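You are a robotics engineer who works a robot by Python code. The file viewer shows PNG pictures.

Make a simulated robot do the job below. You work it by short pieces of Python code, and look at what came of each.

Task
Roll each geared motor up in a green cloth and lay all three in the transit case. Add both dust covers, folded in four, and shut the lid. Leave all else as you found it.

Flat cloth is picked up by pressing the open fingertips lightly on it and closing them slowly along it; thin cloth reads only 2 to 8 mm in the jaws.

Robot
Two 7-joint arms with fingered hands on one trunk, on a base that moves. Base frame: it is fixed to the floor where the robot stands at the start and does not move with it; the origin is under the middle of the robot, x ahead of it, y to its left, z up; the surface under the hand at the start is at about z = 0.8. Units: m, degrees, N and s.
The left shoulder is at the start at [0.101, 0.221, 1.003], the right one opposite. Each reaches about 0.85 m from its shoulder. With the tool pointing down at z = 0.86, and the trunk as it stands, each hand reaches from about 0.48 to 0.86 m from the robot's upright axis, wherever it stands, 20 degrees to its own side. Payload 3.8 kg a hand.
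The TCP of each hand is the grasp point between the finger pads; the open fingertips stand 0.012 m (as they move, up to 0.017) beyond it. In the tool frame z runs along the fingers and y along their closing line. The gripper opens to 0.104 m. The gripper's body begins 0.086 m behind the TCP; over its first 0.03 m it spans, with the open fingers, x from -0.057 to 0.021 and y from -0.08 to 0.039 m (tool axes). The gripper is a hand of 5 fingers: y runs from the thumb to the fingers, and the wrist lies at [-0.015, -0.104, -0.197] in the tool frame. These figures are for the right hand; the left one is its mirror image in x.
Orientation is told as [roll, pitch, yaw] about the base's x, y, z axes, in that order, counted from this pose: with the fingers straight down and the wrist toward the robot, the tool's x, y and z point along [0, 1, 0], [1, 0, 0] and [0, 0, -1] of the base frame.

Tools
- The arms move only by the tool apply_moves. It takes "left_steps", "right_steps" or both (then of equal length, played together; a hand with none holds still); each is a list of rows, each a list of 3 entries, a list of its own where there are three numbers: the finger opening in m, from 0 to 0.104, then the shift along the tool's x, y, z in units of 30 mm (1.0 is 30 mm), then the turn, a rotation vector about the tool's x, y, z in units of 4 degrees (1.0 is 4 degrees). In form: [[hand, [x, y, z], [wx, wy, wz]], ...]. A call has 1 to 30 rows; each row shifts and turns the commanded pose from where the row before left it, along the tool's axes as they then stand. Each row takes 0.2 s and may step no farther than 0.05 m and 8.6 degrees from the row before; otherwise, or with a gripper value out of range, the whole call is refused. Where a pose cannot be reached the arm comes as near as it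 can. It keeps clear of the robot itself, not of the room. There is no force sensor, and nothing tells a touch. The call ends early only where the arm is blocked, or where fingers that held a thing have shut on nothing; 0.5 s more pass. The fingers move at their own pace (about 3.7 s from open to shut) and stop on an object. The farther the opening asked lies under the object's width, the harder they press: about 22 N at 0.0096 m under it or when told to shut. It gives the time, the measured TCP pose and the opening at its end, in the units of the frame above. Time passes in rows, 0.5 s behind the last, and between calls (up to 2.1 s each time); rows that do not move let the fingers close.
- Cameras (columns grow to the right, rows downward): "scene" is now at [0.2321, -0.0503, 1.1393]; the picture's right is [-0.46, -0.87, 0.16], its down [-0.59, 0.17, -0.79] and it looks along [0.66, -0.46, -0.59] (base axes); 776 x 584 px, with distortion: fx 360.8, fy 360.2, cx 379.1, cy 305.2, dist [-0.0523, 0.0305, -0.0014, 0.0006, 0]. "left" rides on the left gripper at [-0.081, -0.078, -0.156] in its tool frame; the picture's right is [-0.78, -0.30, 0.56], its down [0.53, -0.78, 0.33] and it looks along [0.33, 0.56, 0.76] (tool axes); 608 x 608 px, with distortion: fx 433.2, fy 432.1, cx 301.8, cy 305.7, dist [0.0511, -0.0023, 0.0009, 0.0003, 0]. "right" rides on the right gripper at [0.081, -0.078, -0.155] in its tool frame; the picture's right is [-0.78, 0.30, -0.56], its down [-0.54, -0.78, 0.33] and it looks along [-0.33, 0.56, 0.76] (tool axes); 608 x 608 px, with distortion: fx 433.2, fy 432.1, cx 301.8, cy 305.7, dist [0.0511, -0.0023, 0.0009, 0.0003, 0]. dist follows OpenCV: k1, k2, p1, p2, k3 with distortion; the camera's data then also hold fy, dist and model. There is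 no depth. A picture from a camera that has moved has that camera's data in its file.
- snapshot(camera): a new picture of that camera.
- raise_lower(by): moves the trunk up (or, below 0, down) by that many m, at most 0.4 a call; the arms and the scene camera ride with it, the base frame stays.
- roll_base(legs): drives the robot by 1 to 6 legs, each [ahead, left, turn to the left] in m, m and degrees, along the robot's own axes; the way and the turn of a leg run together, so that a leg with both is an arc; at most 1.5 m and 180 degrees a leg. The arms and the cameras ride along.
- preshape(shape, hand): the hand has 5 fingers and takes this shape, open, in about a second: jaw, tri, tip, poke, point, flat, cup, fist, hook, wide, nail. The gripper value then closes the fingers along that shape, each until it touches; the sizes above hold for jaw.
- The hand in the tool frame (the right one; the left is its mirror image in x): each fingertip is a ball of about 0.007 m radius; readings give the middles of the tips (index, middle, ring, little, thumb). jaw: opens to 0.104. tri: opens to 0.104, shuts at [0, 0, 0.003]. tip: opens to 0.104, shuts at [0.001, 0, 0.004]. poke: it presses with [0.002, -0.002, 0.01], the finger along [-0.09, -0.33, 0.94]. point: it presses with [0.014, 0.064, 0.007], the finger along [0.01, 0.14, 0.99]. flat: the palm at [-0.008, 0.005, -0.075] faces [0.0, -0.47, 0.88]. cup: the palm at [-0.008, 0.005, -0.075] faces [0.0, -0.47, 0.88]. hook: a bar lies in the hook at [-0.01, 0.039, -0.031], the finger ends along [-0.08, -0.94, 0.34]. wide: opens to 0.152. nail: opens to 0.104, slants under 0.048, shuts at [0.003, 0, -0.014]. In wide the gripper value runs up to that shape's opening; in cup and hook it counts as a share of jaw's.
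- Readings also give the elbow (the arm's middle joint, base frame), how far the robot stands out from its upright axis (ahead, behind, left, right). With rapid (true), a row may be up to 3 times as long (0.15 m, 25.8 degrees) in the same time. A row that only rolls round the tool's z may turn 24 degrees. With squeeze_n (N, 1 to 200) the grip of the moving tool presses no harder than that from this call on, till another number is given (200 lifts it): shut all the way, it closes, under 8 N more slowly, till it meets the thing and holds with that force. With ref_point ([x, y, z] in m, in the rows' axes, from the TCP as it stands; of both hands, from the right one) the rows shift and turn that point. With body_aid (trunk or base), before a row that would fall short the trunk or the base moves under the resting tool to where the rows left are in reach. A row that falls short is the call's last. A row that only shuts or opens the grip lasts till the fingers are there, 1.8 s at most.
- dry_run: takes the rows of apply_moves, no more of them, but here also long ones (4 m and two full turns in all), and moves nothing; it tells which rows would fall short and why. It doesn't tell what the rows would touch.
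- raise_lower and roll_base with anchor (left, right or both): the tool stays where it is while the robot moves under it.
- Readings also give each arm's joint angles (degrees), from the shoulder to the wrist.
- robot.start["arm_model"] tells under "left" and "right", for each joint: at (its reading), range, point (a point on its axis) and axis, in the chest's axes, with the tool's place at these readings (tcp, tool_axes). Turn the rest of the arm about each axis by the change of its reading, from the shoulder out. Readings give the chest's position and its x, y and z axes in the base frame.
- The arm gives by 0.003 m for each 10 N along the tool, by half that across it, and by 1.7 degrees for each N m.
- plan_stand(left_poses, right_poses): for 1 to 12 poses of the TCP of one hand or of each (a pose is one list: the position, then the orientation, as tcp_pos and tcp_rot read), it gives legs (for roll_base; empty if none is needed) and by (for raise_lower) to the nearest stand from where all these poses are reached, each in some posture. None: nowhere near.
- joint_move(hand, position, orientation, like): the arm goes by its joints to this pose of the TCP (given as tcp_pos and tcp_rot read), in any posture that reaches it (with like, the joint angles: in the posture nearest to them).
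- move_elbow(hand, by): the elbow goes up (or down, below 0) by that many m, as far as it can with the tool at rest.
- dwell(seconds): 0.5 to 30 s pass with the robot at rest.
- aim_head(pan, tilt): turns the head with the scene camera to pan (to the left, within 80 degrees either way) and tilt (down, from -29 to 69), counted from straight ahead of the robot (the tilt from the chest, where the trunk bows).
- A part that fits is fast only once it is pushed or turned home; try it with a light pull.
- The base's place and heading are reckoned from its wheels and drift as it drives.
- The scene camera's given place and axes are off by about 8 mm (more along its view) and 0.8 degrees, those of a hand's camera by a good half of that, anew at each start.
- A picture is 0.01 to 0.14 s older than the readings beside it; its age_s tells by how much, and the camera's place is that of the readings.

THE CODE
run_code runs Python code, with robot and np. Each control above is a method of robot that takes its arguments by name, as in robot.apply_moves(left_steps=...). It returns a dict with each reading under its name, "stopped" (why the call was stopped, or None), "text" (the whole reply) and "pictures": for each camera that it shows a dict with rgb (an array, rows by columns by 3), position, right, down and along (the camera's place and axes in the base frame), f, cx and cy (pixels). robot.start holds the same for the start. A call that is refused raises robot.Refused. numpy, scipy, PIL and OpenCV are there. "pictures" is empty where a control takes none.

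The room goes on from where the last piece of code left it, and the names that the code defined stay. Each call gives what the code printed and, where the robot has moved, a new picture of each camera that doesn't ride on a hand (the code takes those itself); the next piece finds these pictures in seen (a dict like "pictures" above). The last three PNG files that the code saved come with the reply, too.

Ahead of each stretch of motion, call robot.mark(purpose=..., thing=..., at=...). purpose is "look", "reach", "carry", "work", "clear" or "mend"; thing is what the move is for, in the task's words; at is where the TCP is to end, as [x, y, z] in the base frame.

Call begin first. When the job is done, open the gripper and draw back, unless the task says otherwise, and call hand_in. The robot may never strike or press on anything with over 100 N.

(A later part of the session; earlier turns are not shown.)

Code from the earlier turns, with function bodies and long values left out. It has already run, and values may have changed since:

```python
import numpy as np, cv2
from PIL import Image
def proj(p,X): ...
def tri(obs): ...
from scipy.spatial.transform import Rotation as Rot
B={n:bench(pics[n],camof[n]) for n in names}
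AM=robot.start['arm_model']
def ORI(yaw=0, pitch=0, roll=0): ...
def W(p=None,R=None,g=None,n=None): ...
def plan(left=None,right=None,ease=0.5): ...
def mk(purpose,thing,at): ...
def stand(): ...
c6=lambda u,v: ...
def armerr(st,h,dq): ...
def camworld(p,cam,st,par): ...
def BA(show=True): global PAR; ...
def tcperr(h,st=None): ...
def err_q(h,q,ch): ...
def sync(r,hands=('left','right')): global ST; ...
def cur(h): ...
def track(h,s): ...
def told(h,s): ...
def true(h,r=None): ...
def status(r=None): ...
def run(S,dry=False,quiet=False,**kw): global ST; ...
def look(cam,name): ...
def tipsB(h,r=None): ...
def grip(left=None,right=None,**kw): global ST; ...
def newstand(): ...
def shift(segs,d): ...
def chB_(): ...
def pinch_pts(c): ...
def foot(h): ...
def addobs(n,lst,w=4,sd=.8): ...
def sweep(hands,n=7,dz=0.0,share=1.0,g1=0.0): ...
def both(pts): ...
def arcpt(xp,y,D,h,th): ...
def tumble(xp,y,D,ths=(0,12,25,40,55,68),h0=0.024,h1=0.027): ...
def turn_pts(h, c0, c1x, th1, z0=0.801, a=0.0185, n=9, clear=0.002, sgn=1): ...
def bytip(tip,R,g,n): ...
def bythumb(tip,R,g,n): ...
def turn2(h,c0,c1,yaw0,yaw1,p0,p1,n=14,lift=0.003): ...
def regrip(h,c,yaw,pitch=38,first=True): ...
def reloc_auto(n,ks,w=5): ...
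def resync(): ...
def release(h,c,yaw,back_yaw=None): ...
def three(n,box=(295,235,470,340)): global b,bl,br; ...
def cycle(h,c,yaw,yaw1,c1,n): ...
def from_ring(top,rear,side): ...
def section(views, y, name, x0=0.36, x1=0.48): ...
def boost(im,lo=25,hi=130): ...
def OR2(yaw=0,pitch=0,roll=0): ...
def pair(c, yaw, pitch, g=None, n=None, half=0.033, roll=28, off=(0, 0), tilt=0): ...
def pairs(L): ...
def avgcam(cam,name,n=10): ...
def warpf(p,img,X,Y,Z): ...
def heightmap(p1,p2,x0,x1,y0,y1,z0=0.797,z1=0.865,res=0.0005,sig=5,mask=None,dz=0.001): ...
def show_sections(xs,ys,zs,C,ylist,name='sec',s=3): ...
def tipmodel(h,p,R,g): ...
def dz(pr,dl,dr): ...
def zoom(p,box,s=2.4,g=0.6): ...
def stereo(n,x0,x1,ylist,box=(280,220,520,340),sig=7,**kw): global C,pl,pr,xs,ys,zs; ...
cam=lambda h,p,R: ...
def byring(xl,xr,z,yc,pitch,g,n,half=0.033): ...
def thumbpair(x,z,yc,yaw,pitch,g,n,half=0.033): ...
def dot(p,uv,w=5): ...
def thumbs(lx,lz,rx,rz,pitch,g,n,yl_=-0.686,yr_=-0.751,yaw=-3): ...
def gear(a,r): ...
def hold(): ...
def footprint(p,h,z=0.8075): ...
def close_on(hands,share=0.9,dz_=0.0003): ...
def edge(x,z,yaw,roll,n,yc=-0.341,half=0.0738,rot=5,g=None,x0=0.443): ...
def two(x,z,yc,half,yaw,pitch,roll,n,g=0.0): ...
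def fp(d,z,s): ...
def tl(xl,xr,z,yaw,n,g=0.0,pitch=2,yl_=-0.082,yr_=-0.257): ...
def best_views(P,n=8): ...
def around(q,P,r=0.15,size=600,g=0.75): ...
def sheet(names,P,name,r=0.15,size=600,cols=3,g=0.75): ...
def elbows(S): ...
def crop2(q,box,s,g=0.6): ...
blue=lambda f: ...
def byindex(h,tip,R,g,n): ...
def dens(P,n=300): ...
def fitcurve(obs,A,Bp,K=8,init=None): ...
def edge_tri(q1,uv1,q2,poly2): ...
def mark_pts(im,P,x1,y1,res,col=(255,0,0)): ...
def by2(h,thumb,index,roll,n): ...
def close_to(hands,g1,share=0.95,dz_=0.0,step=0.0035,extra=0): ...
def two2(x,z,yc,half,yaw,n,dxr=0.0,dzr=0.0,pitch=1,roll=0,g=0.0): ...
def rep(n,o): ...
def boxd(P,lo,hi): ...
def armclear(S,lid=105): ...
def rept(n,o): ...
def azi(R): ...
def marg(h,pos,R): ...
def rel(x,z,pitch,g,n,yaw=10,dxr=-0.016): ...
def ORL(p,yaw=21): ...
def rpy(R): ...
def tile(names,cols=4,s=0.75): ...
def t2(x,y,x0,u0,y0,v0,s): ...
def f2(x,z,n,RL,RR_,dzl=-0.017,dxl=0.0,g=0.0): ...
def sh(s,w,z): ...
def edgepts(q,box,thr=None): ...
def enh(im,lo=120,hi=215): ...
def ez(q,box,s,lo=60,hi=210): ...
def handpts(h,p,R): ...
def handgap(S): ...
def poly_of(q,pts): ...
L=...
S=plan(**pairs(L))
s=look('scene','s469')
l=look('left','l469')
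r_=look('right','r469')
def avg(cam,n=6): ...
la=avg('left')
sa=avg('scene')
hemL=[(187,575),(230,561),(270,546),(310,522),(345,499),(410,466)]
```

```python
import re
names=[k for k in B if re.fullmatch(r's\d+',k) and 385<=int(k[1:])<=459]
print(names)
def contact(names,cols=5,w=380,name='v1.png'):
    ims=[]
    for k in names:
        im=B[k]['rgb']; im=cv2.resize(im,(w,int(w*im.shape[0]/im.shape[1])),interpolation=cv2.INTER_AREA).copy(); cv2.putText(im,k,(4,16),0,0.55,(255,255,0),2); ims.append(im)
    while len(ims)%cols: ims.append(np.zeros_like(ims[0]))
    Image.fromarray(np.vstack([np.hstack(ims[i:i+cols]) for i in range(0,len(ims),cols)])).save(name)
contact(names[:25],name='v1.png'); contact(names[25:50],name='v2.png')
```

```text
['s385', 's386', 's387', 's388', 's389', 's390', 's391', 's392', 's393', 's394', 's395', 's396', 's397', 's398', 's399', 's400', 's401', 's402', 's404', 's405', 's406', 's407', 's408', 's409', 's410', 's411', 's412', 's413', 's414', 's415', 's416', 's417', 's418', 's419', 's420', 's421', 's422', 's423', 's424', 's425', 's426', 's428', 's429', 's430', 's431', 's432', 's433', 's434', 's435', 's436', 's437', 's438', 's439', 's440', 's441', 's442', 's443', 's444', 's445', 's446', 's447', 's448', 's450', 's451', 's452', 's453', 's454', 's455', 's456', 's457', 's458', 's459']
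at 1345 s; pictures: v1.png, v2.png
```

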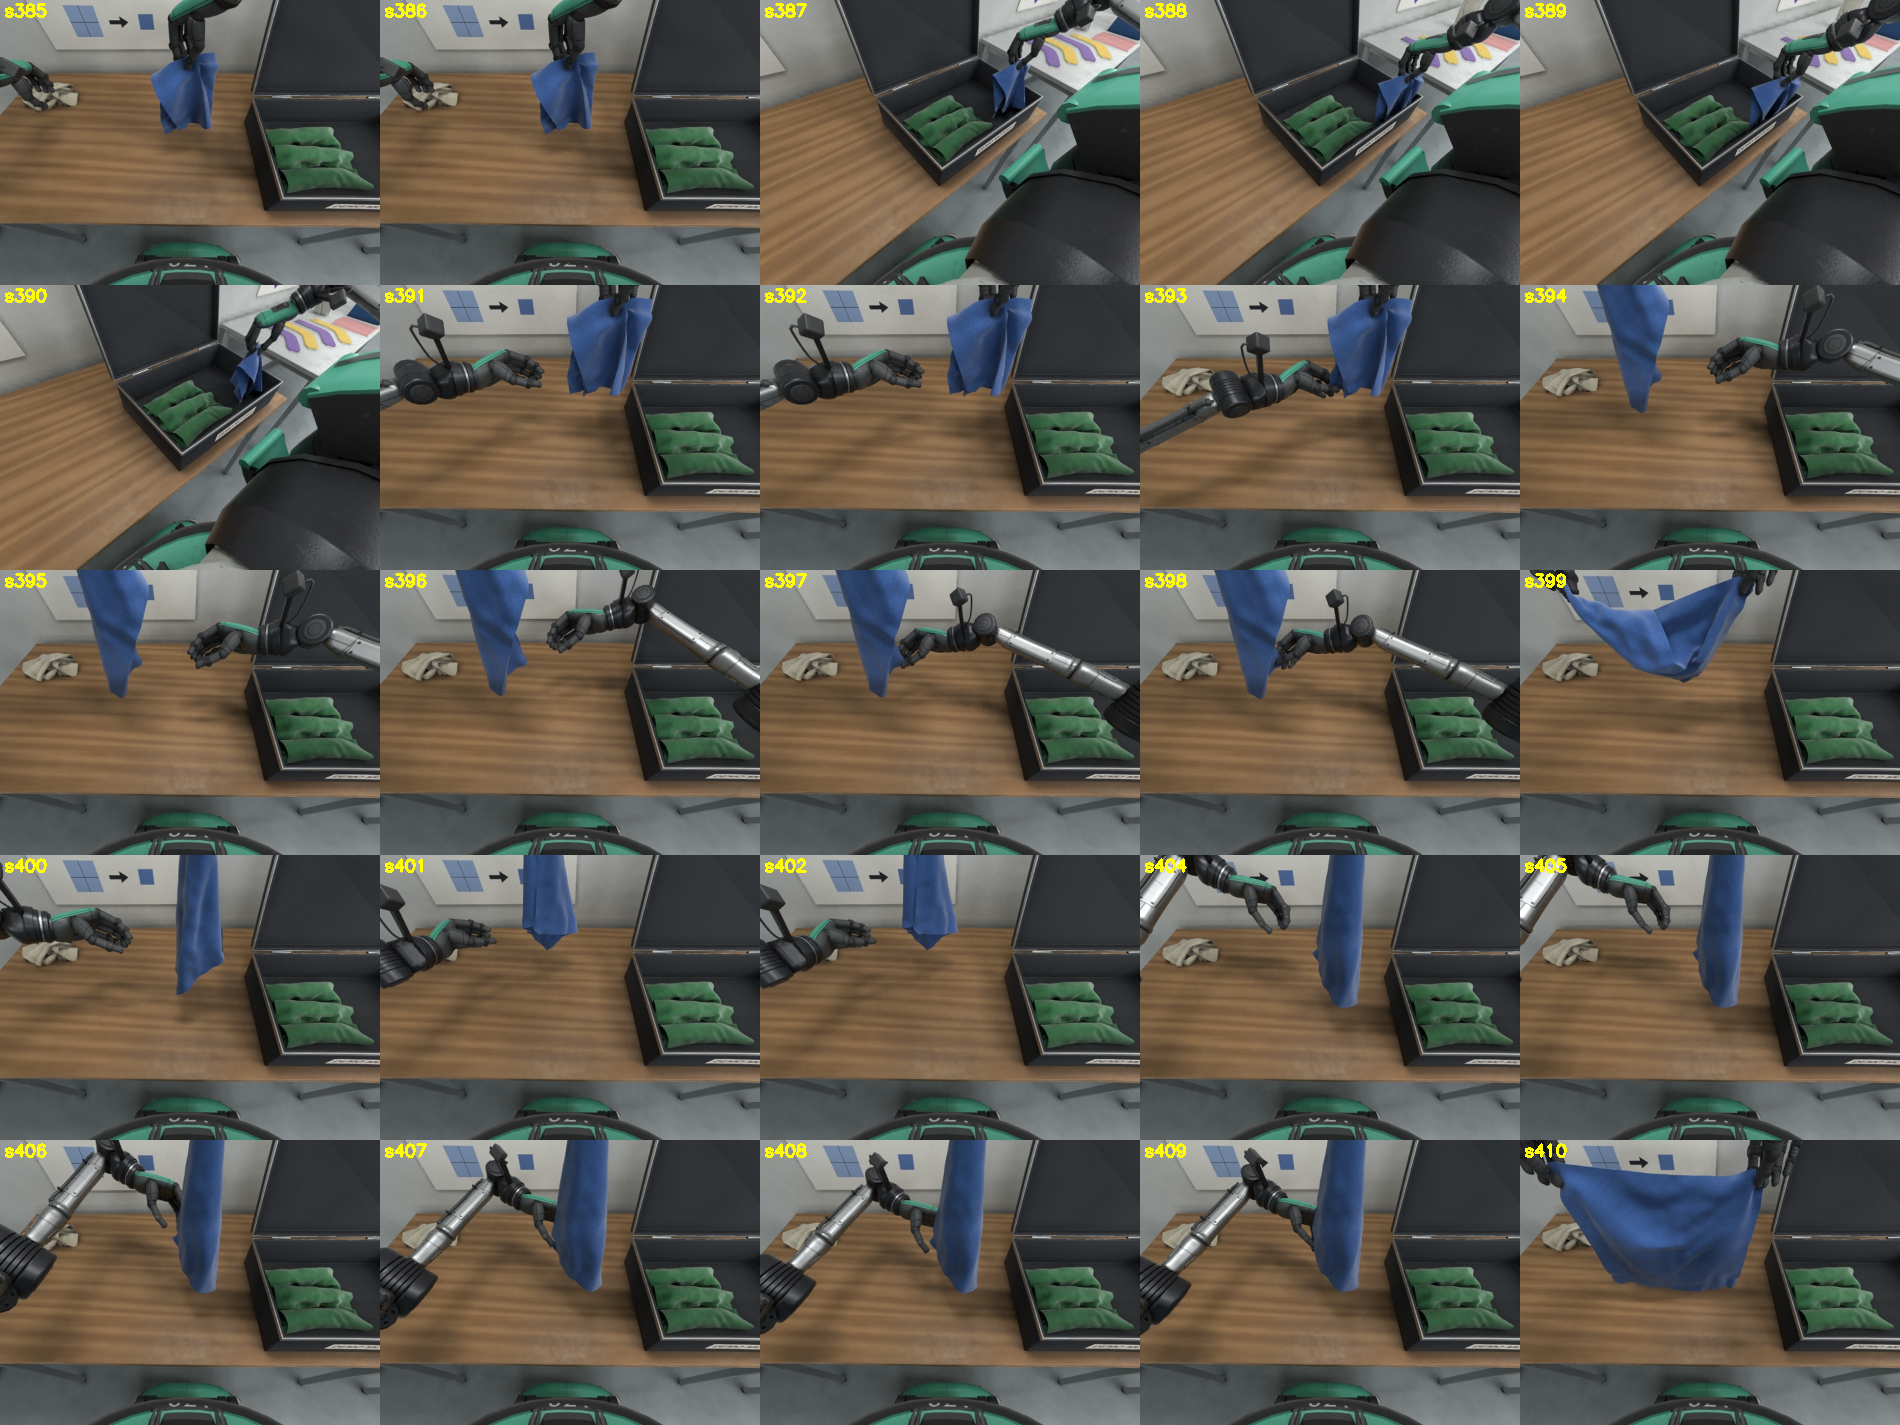

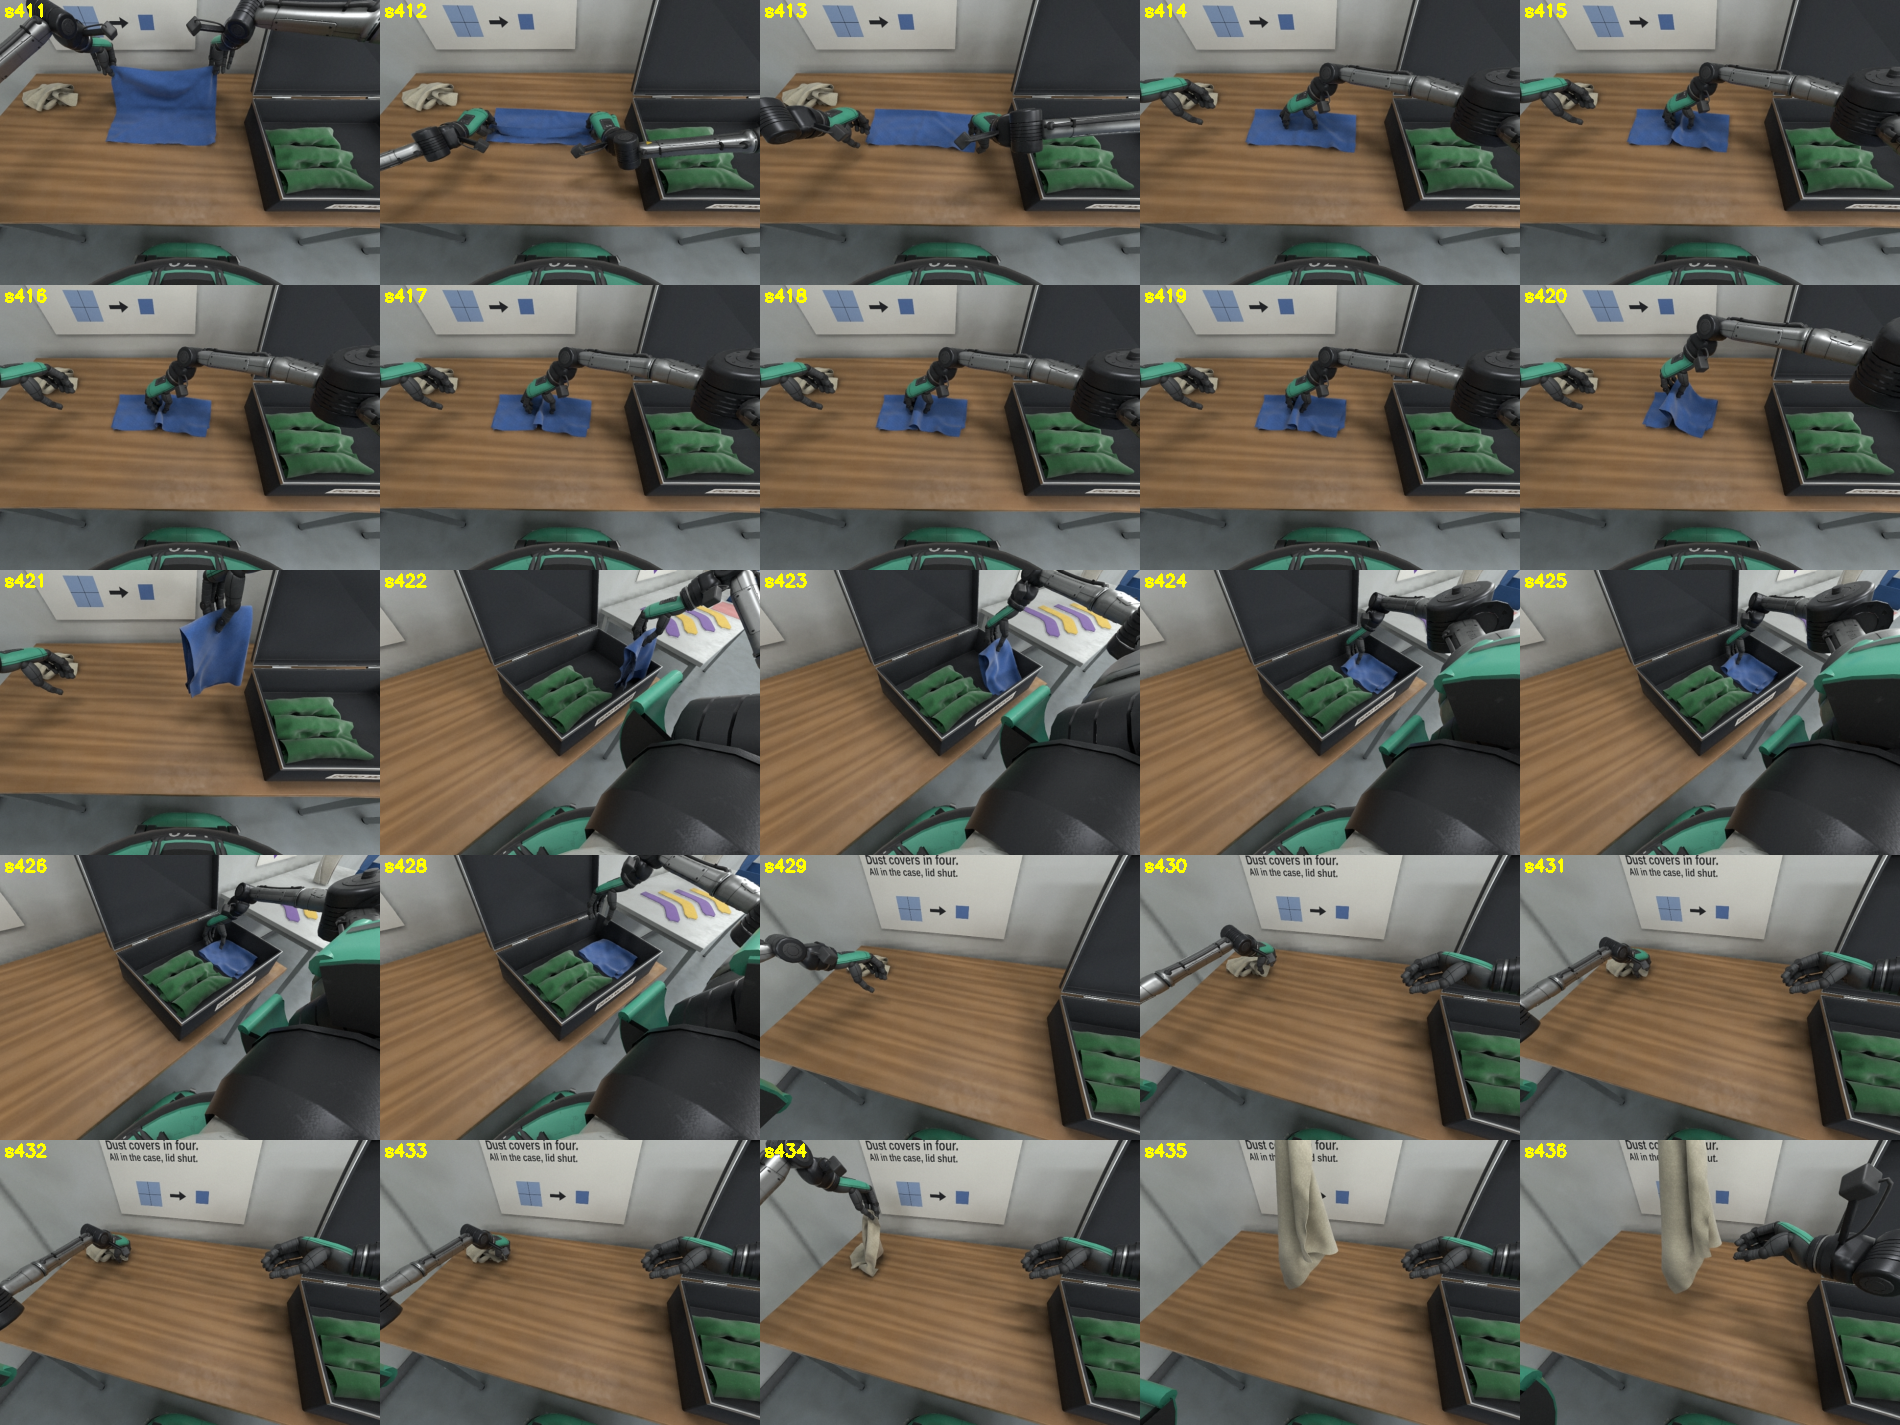

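```python
contact(['s439','s440','s441','s442','s443','s444'],cols=3,w=640,name='v1.png'); contact(['s445','s446','s447','s448','s450','s451'],cols=3,w=640,name='v2.png'); contact(['s452','s453','s454','s455','s456','s457'],cols=3,w=640,name='v3.png')
```

```text
at 1345 s; pictures: v1.png, v2.png, v3.png
```

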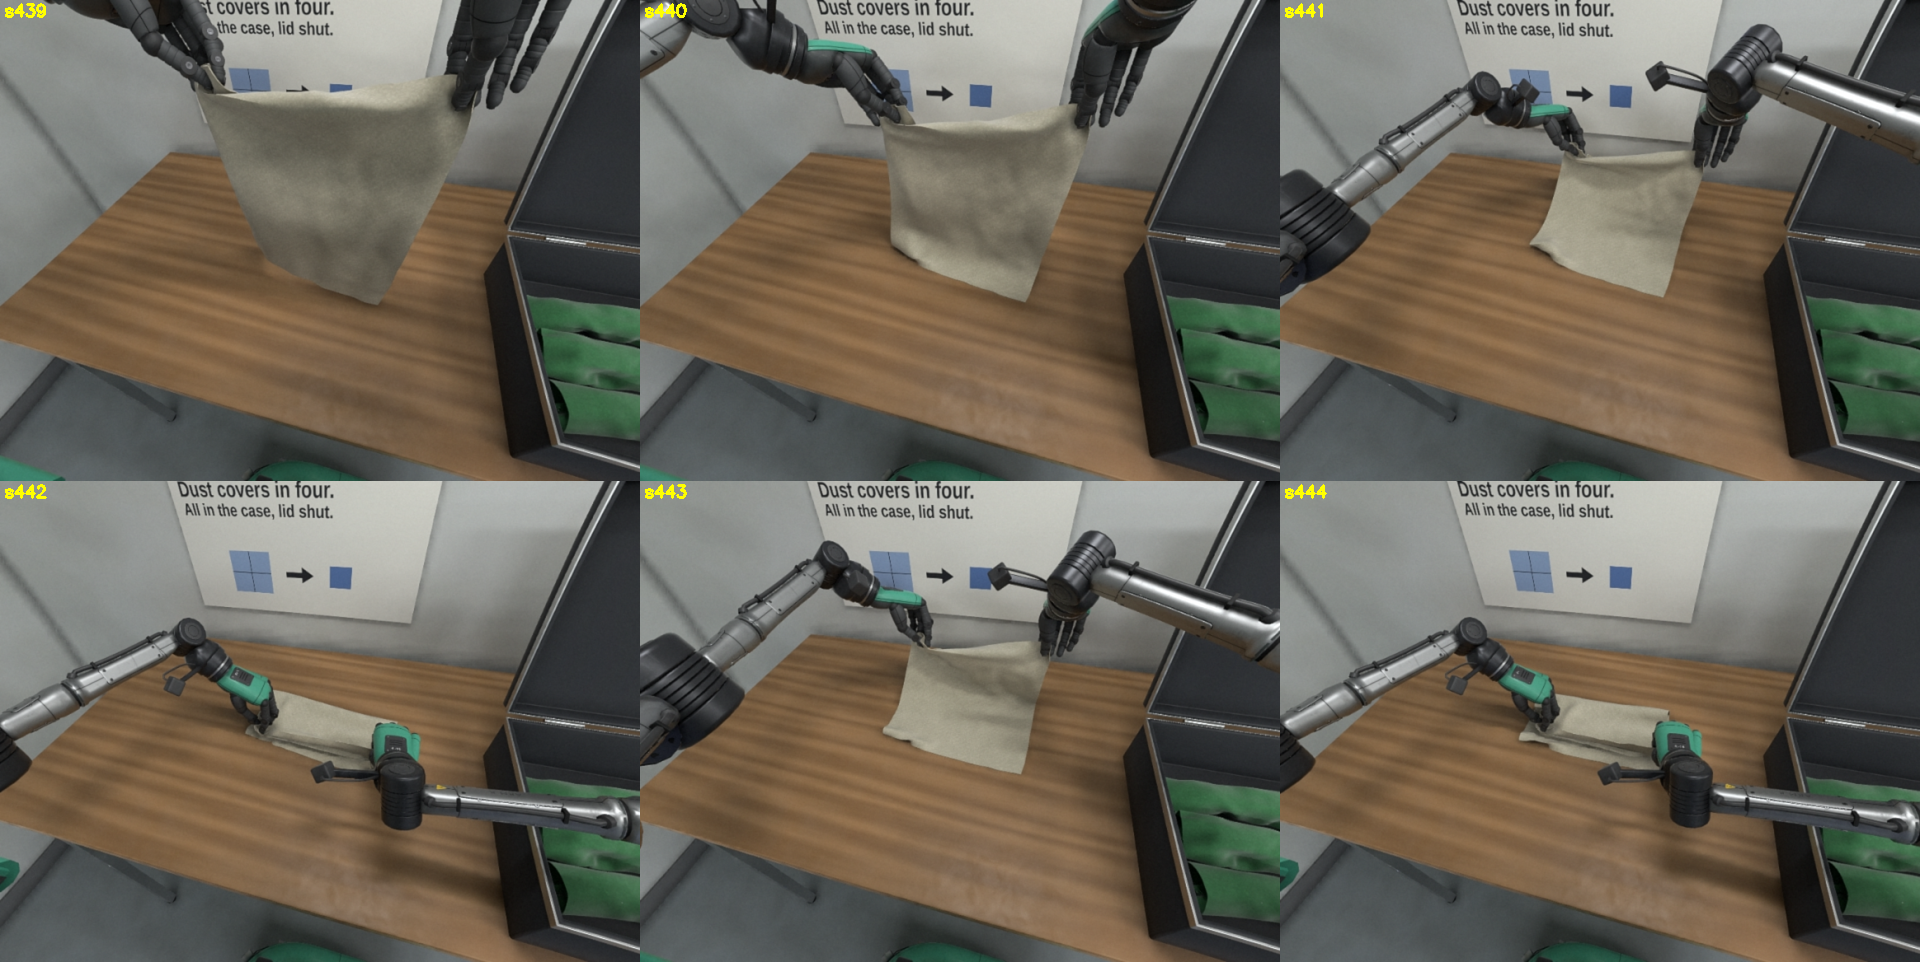

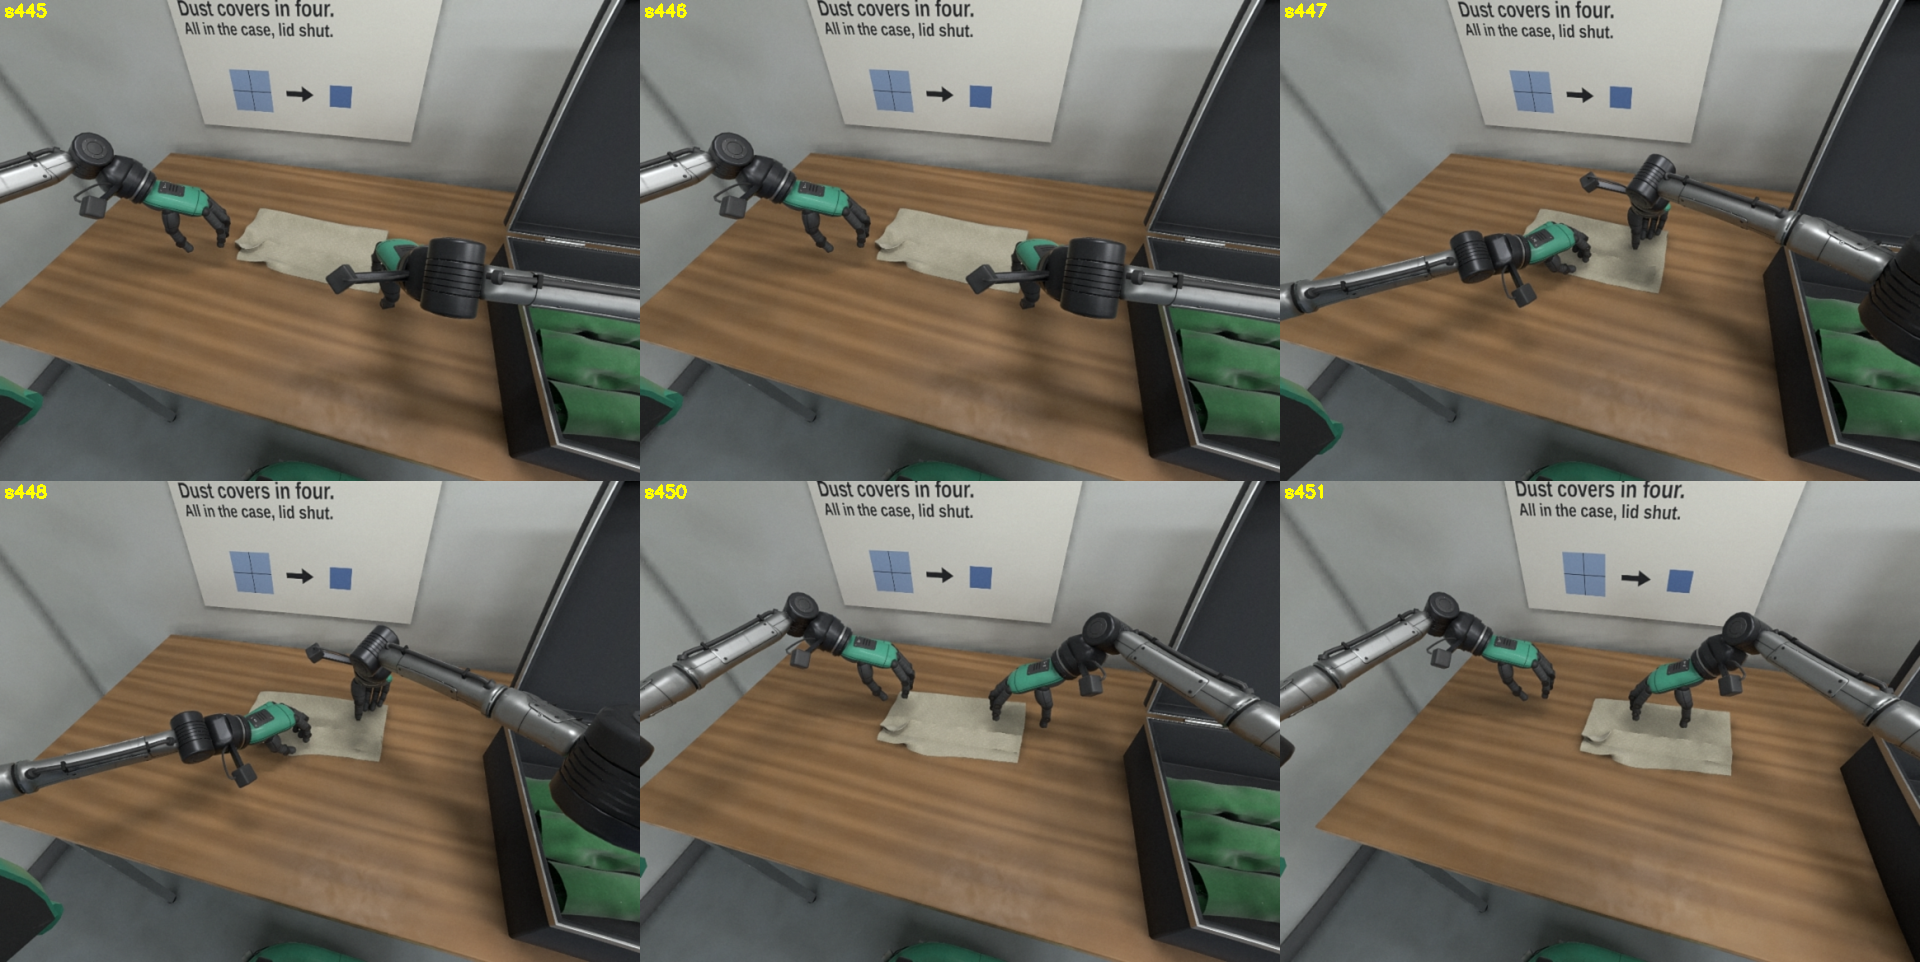

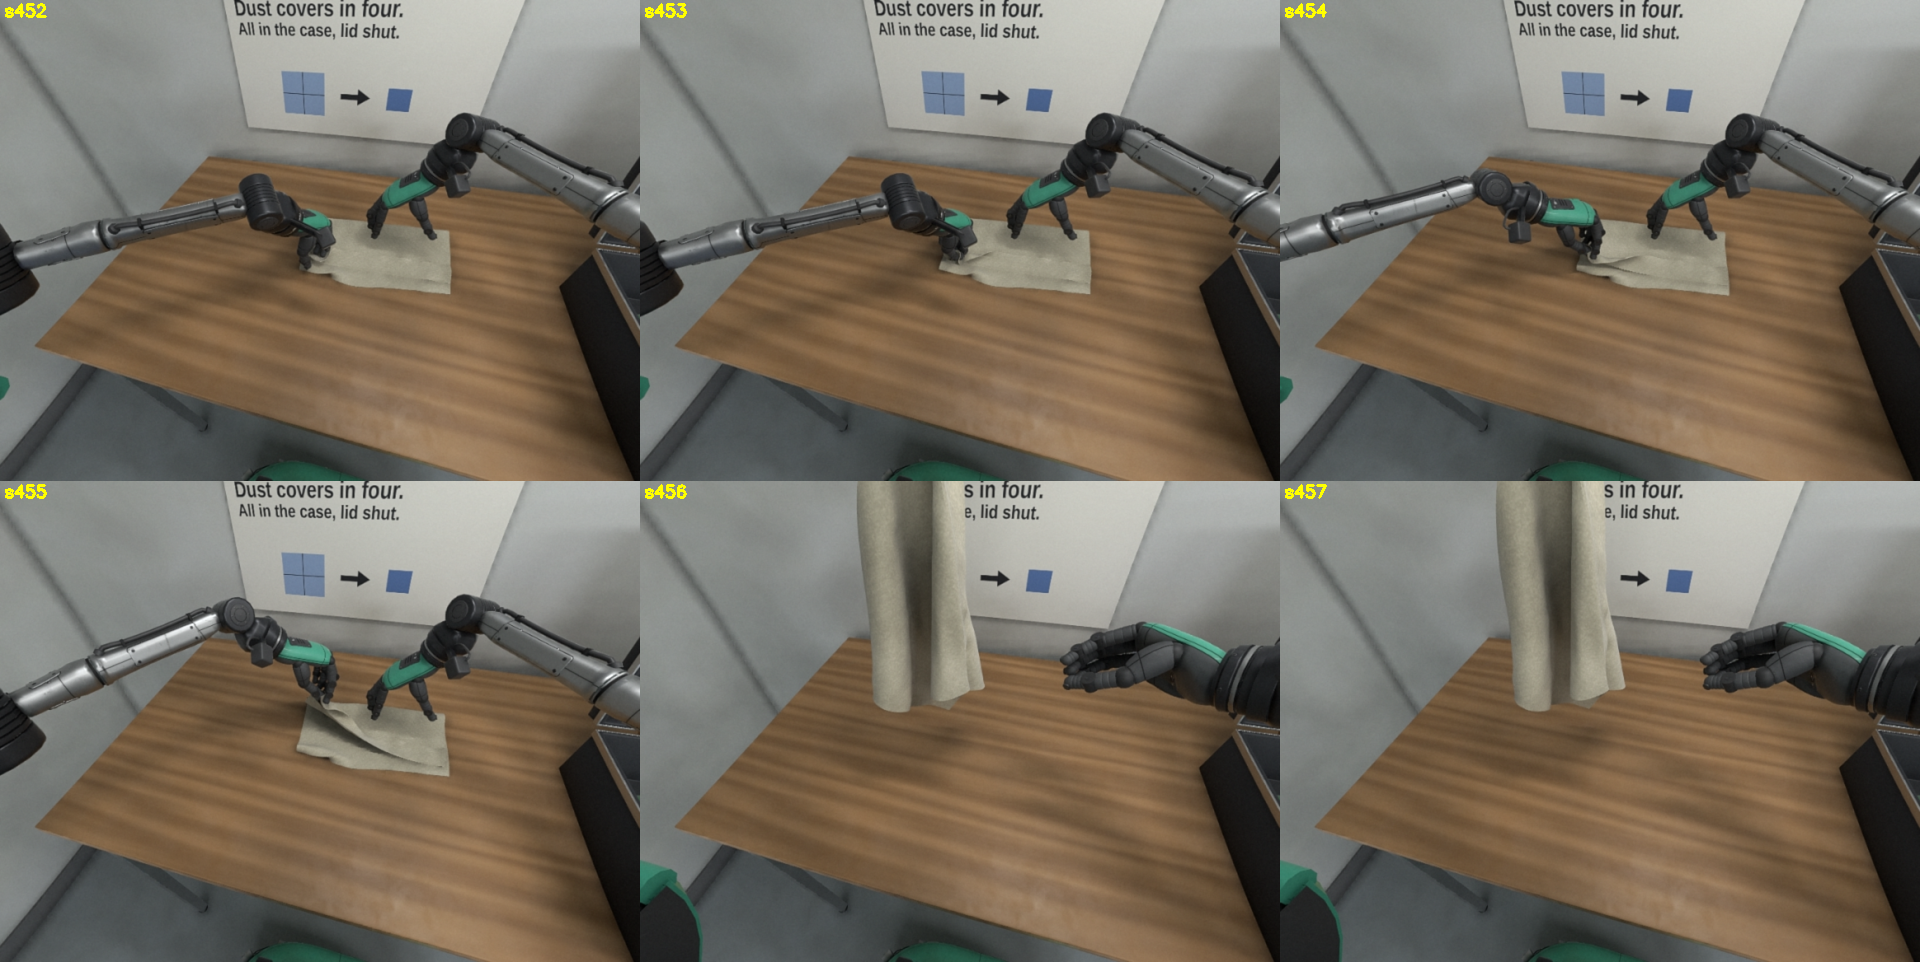

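```python
Image.fromarray(ez(B['s439'],(200,40,620,400),3,30,200)).save('v1.png')
print([k for k in B if re.fullmatch(r'[lr]4[34]\d',k)])
ims=[B[k]['rgb'] for k in ('l439','l440','l441','l443') if k in B]
Image.fromarray(np.hstack(ims[:3])).save('v2.png')
Image.fromarray(np.hstack([ez(B['s440'],(280,230,400,350),5,40,200),ez(B['s441'],(280,230,400,350),5,40,200),ez(B['s455'],(330,250,450,370),5,40,200)])).save('v3.png')
```

```text
['l430', 'r430', 'l431', 'r431', 'l432', 'r432', 'l433', 'r433', 'l434', 'r434', 'l435', 'r435', 'l436', 'r436', 'l437', 'r437', 'l438', 'r438', 'l439', 'r439', 'l440', 'r440', 'l441', 'r441', 'l442', 'r442', 'l443', 'r443', 'l444', 'r444', 'l445', 'r445', 'l446', 'r446', 'l447', 'r447', 'l448', 'r448', 'l449', 'r449']
at 1345 s; pictures: v1.png, v2.png, v3.png
```

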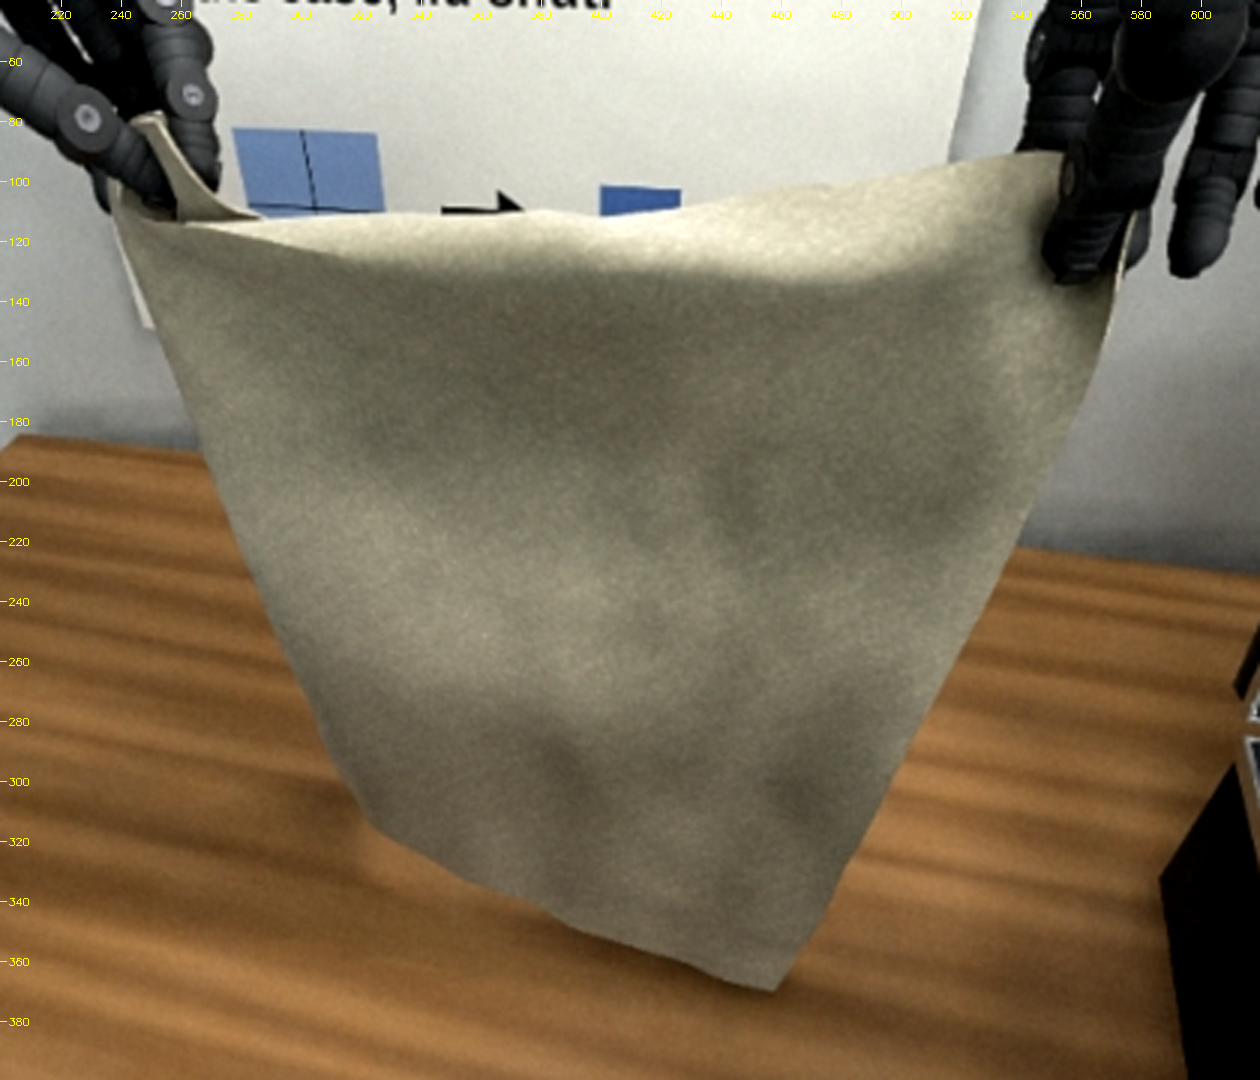

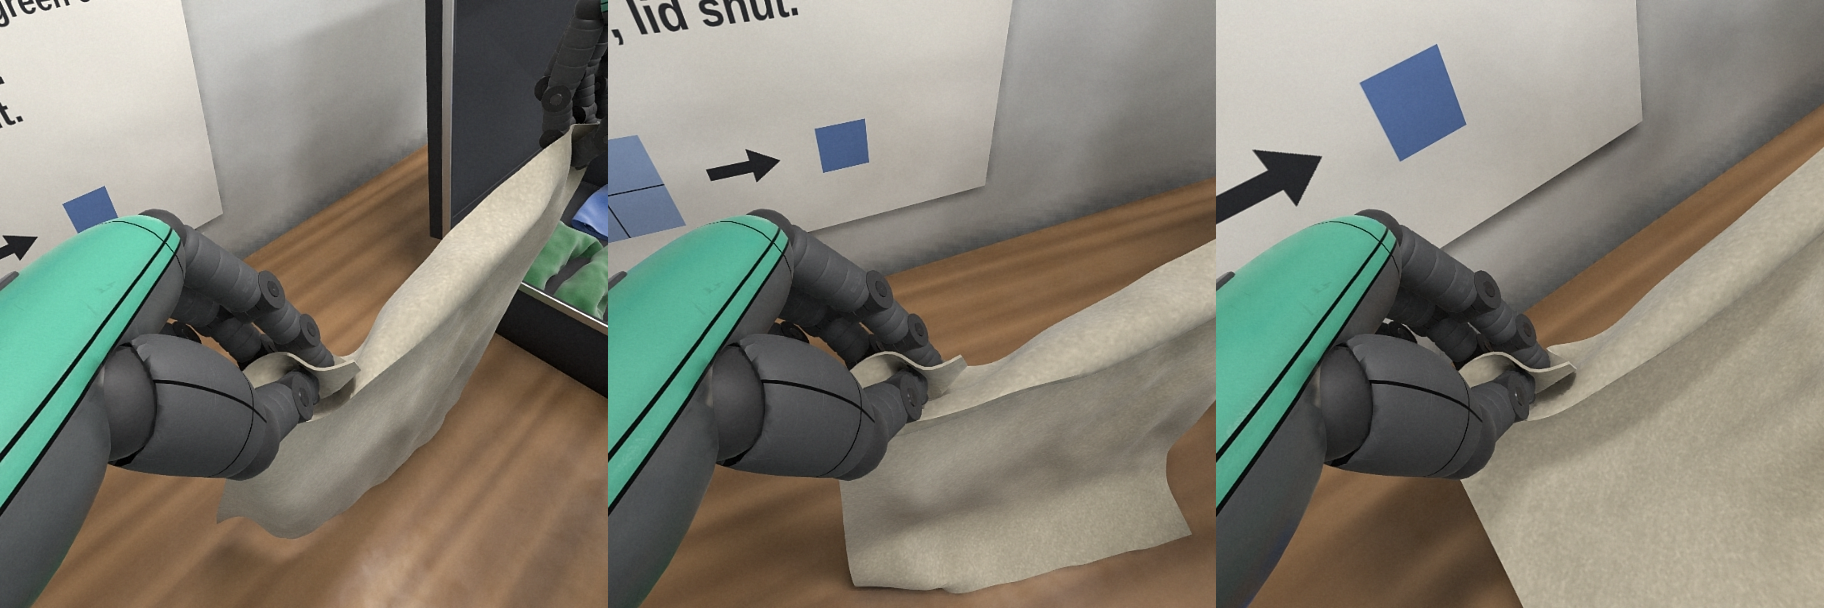

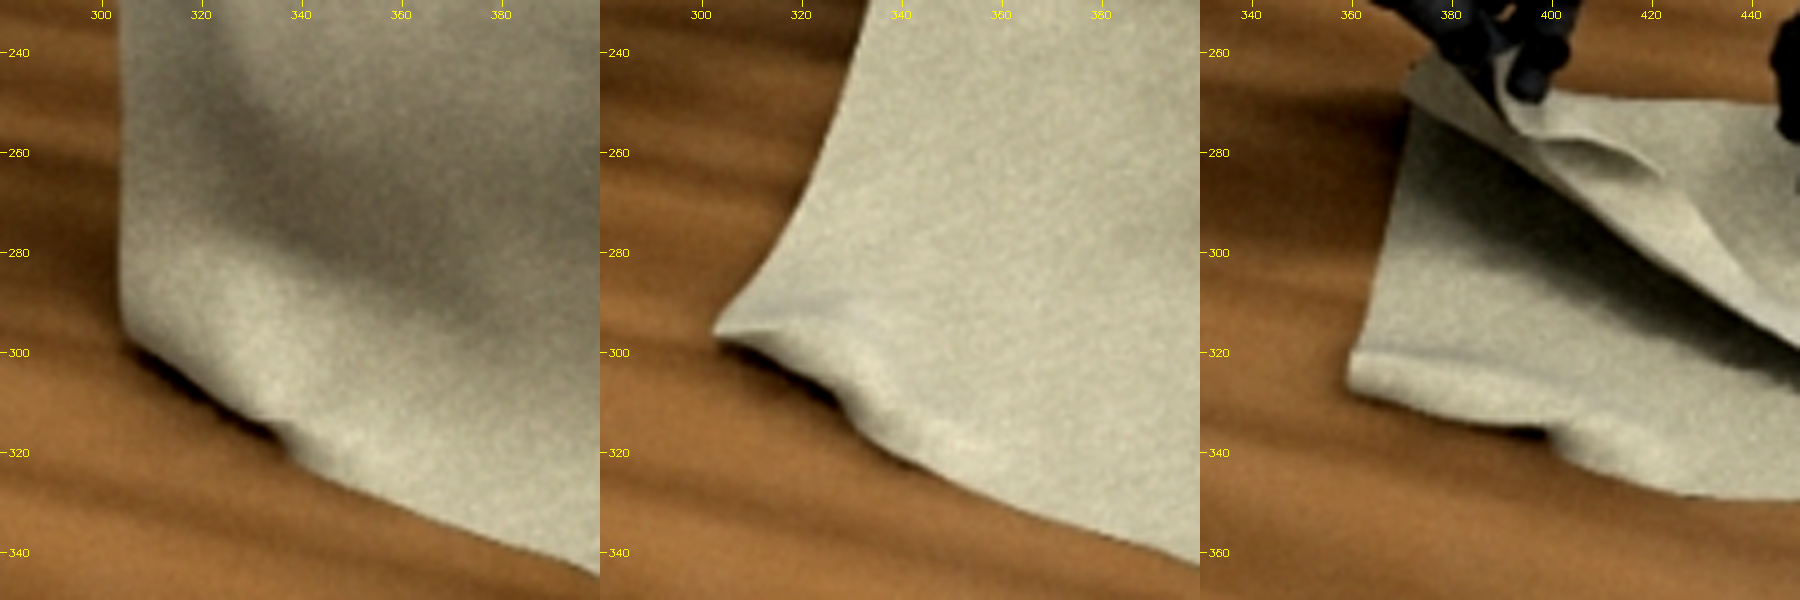

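```python
P0=tri([(sa,(293.5,306.5)),(la,(186.5,575))])[0]; P1=np.array([0.5239,-0.0322,0.839]); print(P0,la['position'])
c=(P1-P0)/np.linalg.norm(P1-P0)
for Ls in (0.015,0.022,0.03):
    out=[]
    for ang in (45,70,90,120,150):
        v=Rot.from_rotvec(c*np.radians(ang)).apply([0,0,-Ls]); 
        if v[0]<0: v=Rot.from_rotvec(-c*np.radians(ang)).apply([0,0,-Ls])
        out.append((ang,proj(la,P0+v).round().tolist(),proj(sa,P0+v).round().tolist()))
    print(Ls,out)
Image.fromarray(np.hstack([ez(B[k],(60,400,380,608),2,40,220) for k in ('l456','l458','l459')])).save('v1.png')
ch=chB_()
for x,y in [(0.62,0.02),(0.68,0.02),(0.68,0.10)]:
    for pt,rl in [(-20,-20),(0,-20),(-20,-35)]:
        print('L',x,y,(pt,rl),[(yw,marg('left',(x,y,0.82),ORI(yw,pt,rl))) for yw in (0,20,35,50,70)])
for x,y in [(0.52,-0.2),(0.62,-0.25),(0.68,-0.25)]:
    for pt,rl in [(-25,0),(-25,-20),(-10,-20)]:
        print('R',x,y,(pt,rl),[(yw,marg('right',(x,y,0.812),ORI(yw,pt,rl))) for yw in (-40,-20,0,25)])
```

```text
[0.5391 0.0556 0.8665] [0.45794201 0.09154932 1.34279954]
0.015 [(45, [185.0, 565.0], [299.0, 307.0]), (70, [186.0, 560.0], [300.0, 304.0]), (90, [188.0, 557.0], [301.0, 302.0]), (120, [191.0, 556.0], [301.0, 300.0]), (150, [194.0, 560.0], [299.0, 300.0])]
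0.022 [(45, [185.0, 561.0], [302.0, 307.0]), (70, [186.0, 553.0], [304.0, 302.0]), (90, [188.0, 548.0], [304.0, 299.0]), (120, [192.0, 547.0], [304.0, 297.0]), (150, [197.0, 553.0], [301.0, 297.0])]
0.03 [(45, [184.0, 556.0], [304.0, 307.0]), (70, [186.0, 545.0], [307.0, 301.0]), (90, [189.0, 539.0], [308.0, 297.0]), (120, [194.0, 538.0], [308.0, 293.0]), (150, [201.0, 545.0], [304.0, 294.0])]
L 0.62 0.02 (-20, -20) [(0, 53.0), (20, 49.0), (35, 44.0), (50, 40.0), (70, 35.0)]
L 0.62 0.02 (0, -20) [(0, 40.0), (20, 34.0), (35, 32.0), (50, 32.0), (70, 16.0)]
L 0.62 0.02 (-20, -35) [(0, 52.0), (20, 50.0), (35, 41.0), (50, 35.0), (70, 31.0)]
L 0.68 0.02 (-20, -20) [(0, 50.0), (20, 54.0), (35, 53.0), (50, 48.0), (70, 38.0)]
L 0.68 0.02 (0, -20) [(0, 55.0), (20, 48.0), (35, 46.0), (50, 37.0), (70, 21.0)]
L 0.68 0.02 (-20, -35) [(0, 48.0), (20, 60.0), (35, 57.0), (50, 49.0), (70, 44.0)]
L 0.68 0.1 (-20, -20) [(0, 48.0), (20, 54.0), (35, 55.0), (50, 52.0), (70, 45.0)]
L 0.68 0.1 (0, -20) [(0, 61.0), (20, 52.0), (35, 48.0), (50, 46.0), (70, 29.0)]
L 0.68 0.1 (-20, -35) [(0, 42.0), (20, 58.0), (35, 64.0), (50, 55.0), (70, 47.0)]
R 0.52 -0.2 (-25, 0) [(-40, 31.0), (-20, 34.0), (0, 36.0), (25, 39.0)]
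R 0.52 -0.2 (-25, -20) [(-40, 21.0), (-20, 23.0), (0, 26.0), (25, 29.0)]
R 0.52 -0.2 (-10, -20) [(-40, 17.0), (-20, 21.0), (0, 25.0), (25, 30.0)]
R 0.62 -0.25 (-25, 0) [(-40, 33.0), (-20, 36.0), (0, 39.0), (25, 41.0)]
R 0.62 -0.25 (-25, -20) [(-40, 20.0), (-20, 23.0), (0, 27.0), (25, 33.0)]
R 0.62 -0.25 (-10, -20) [(-40, 19.0), (-20, 24.0), (0, 29.0), (25, 37.0)]
R 0.68 -0.25 (-25, 0) [(-40, 34.0), (-20, 36.0), (0, 35.0), (25, 34.0)]
R 0.68 -0.25 (-25, -20) [(-40, -1), (-20, 7.0), (0, 19.0), (25, 28.0)]
R 0.68 -0.25 (-10, -20) [(-40, 12.0), (-20, 24.0), (0, 32.0), (25, 41.0)]
at 1345 s; pictures: v1.png
```

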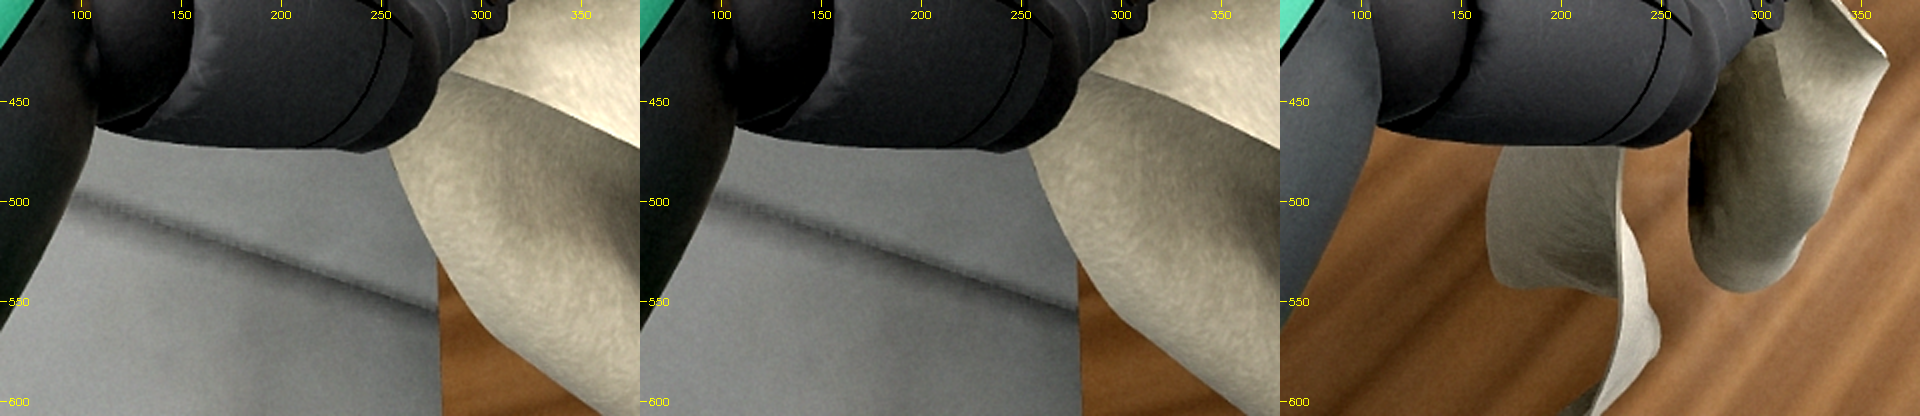

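```python
x0=0.70
YL,YR=0.015,-0.258
def seq(xs):
    return [(W((x,YL,z+dzl),ORI(*ol),0.0,n),W((x,YR,z),ORI(*orr),0.0,n)) for x,z,dzl,ol,orr,n in xs]
P1=[(0.60,1.195,-0.005,(-10,0,-58),(0,5,0),6),(x0,1.19,-0.008,(-5,0,-66),(0,0,-10),7)]
P2=[(x0-0.04,1.148,-0.008,(-5,0,-66),(0,0,-10),4),(x0-0.10,1.112,-0.008,(-5,0,-66),(0,0,-10),4),(x0-0.15,1.068,-0.008,(-3,0,-64),(0,0,-10),4),(x0-0.20,1.022,-0.006,(0,-3,-62),(2,-3,-10),4),(x0-0.228,0.978,-0.004,(3,-6,-60),(4,-6,-10),4)]
xh=x0-0.025
P3=[(xh-0.165,0.948,0,(10,-10,-55),(6,-10,-10),3),(xh-0.11,0.888,0,(28,-15,-42),(10,-16,-10),5),(xh-0.06,0.842,0,(45,-20,-30),(12,-22,-10),5),(xh-0.02,0.815,0.004,(55,-22,-20),(14,-25,-10),4)]
S=plan(**pairs(seq(P1+P2+P3))); elbows(S); armclear(S); handgap(S); run(S,dry=True)
ch=chB_()
for x in (0.56,0.58,0.61): print(x,[(y,marg('right',(x,y,0.811),ORI(88,0,0))) for y in (-0.10,-0.125,-0.15,-0.19)])
for h in S:
    T=track(h,S[h]); rng=np.array(AM[h]['range']); print(h,[int(np.minimum(q-rng[:,0],rng[:,1]-q).min()) for q,_ in T])
```

```text
left elbow zmin 1.03 end [0.29 0.22 1.03] margin 1.0 j 4 qend [ 57.  50. -57.  95.  48. -72.  97.]
right elbow zmin 1.12 end [ 0.41 -0.46  1.12] margin 15.0 j 3 qend [  93.   13. -104.   63.   77.  -71.   40.]
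left axis to case (np.float64(0.606), 49, 23) lid (np.float64(0.607), 49, 23) table (np.float64(0.222), 48, 23)
right axis to case (np.float64(0.233), 49, 11) lid (np.float64(0.264), 49, 17) table (np.float64(0.237), 49, 23)
hand gap (np.float64(0.155), (np.int64(0), np.int64(0)))
50 rows: every row is in reach
0.56 [(-0.1, 38.0), (-0.125, 43.0), (-0.15, 46.0), (-0.19, 53.0)]
0.58 [(-0.1, 35.0), (-0.125, 40.0), (-0.15, 44.0), (-0.19, 50.0)]
0.61 [(-0.1, 31.0), (-0.125, 35.0), (-0.15, 40.0), (-0.19, 46.0)]
left [35, 37, 39, 41, 42, 43, 44, 45, 46, 47, 47, 48, 48, 47, 46, 45, 44, 42, 40, 38, 34, 31, 27, 21, 14, 7, 3, 1, 1, 1, 1, 2, 3, 9, 18, 20, 20, 21, 21, 22, 23, 25, 27, 29, 32, 34, 38, 42, 45, 42]
right [23, 23, 23, 23, 23, 23, 23, 24, 25, 25, 25, 25, 25, 25, 25, 25, 25, 24, 24, 23, 23, 23, 23, 23, 23, 23, 23, 21, 19, 18, 16, 15, 15, 16, 20, 24, 27, 30, 34, 37, 38, 39, 40, 40, 41, 41, 41, 39, 37, 36]
at 1345 s; pictures: scene
```

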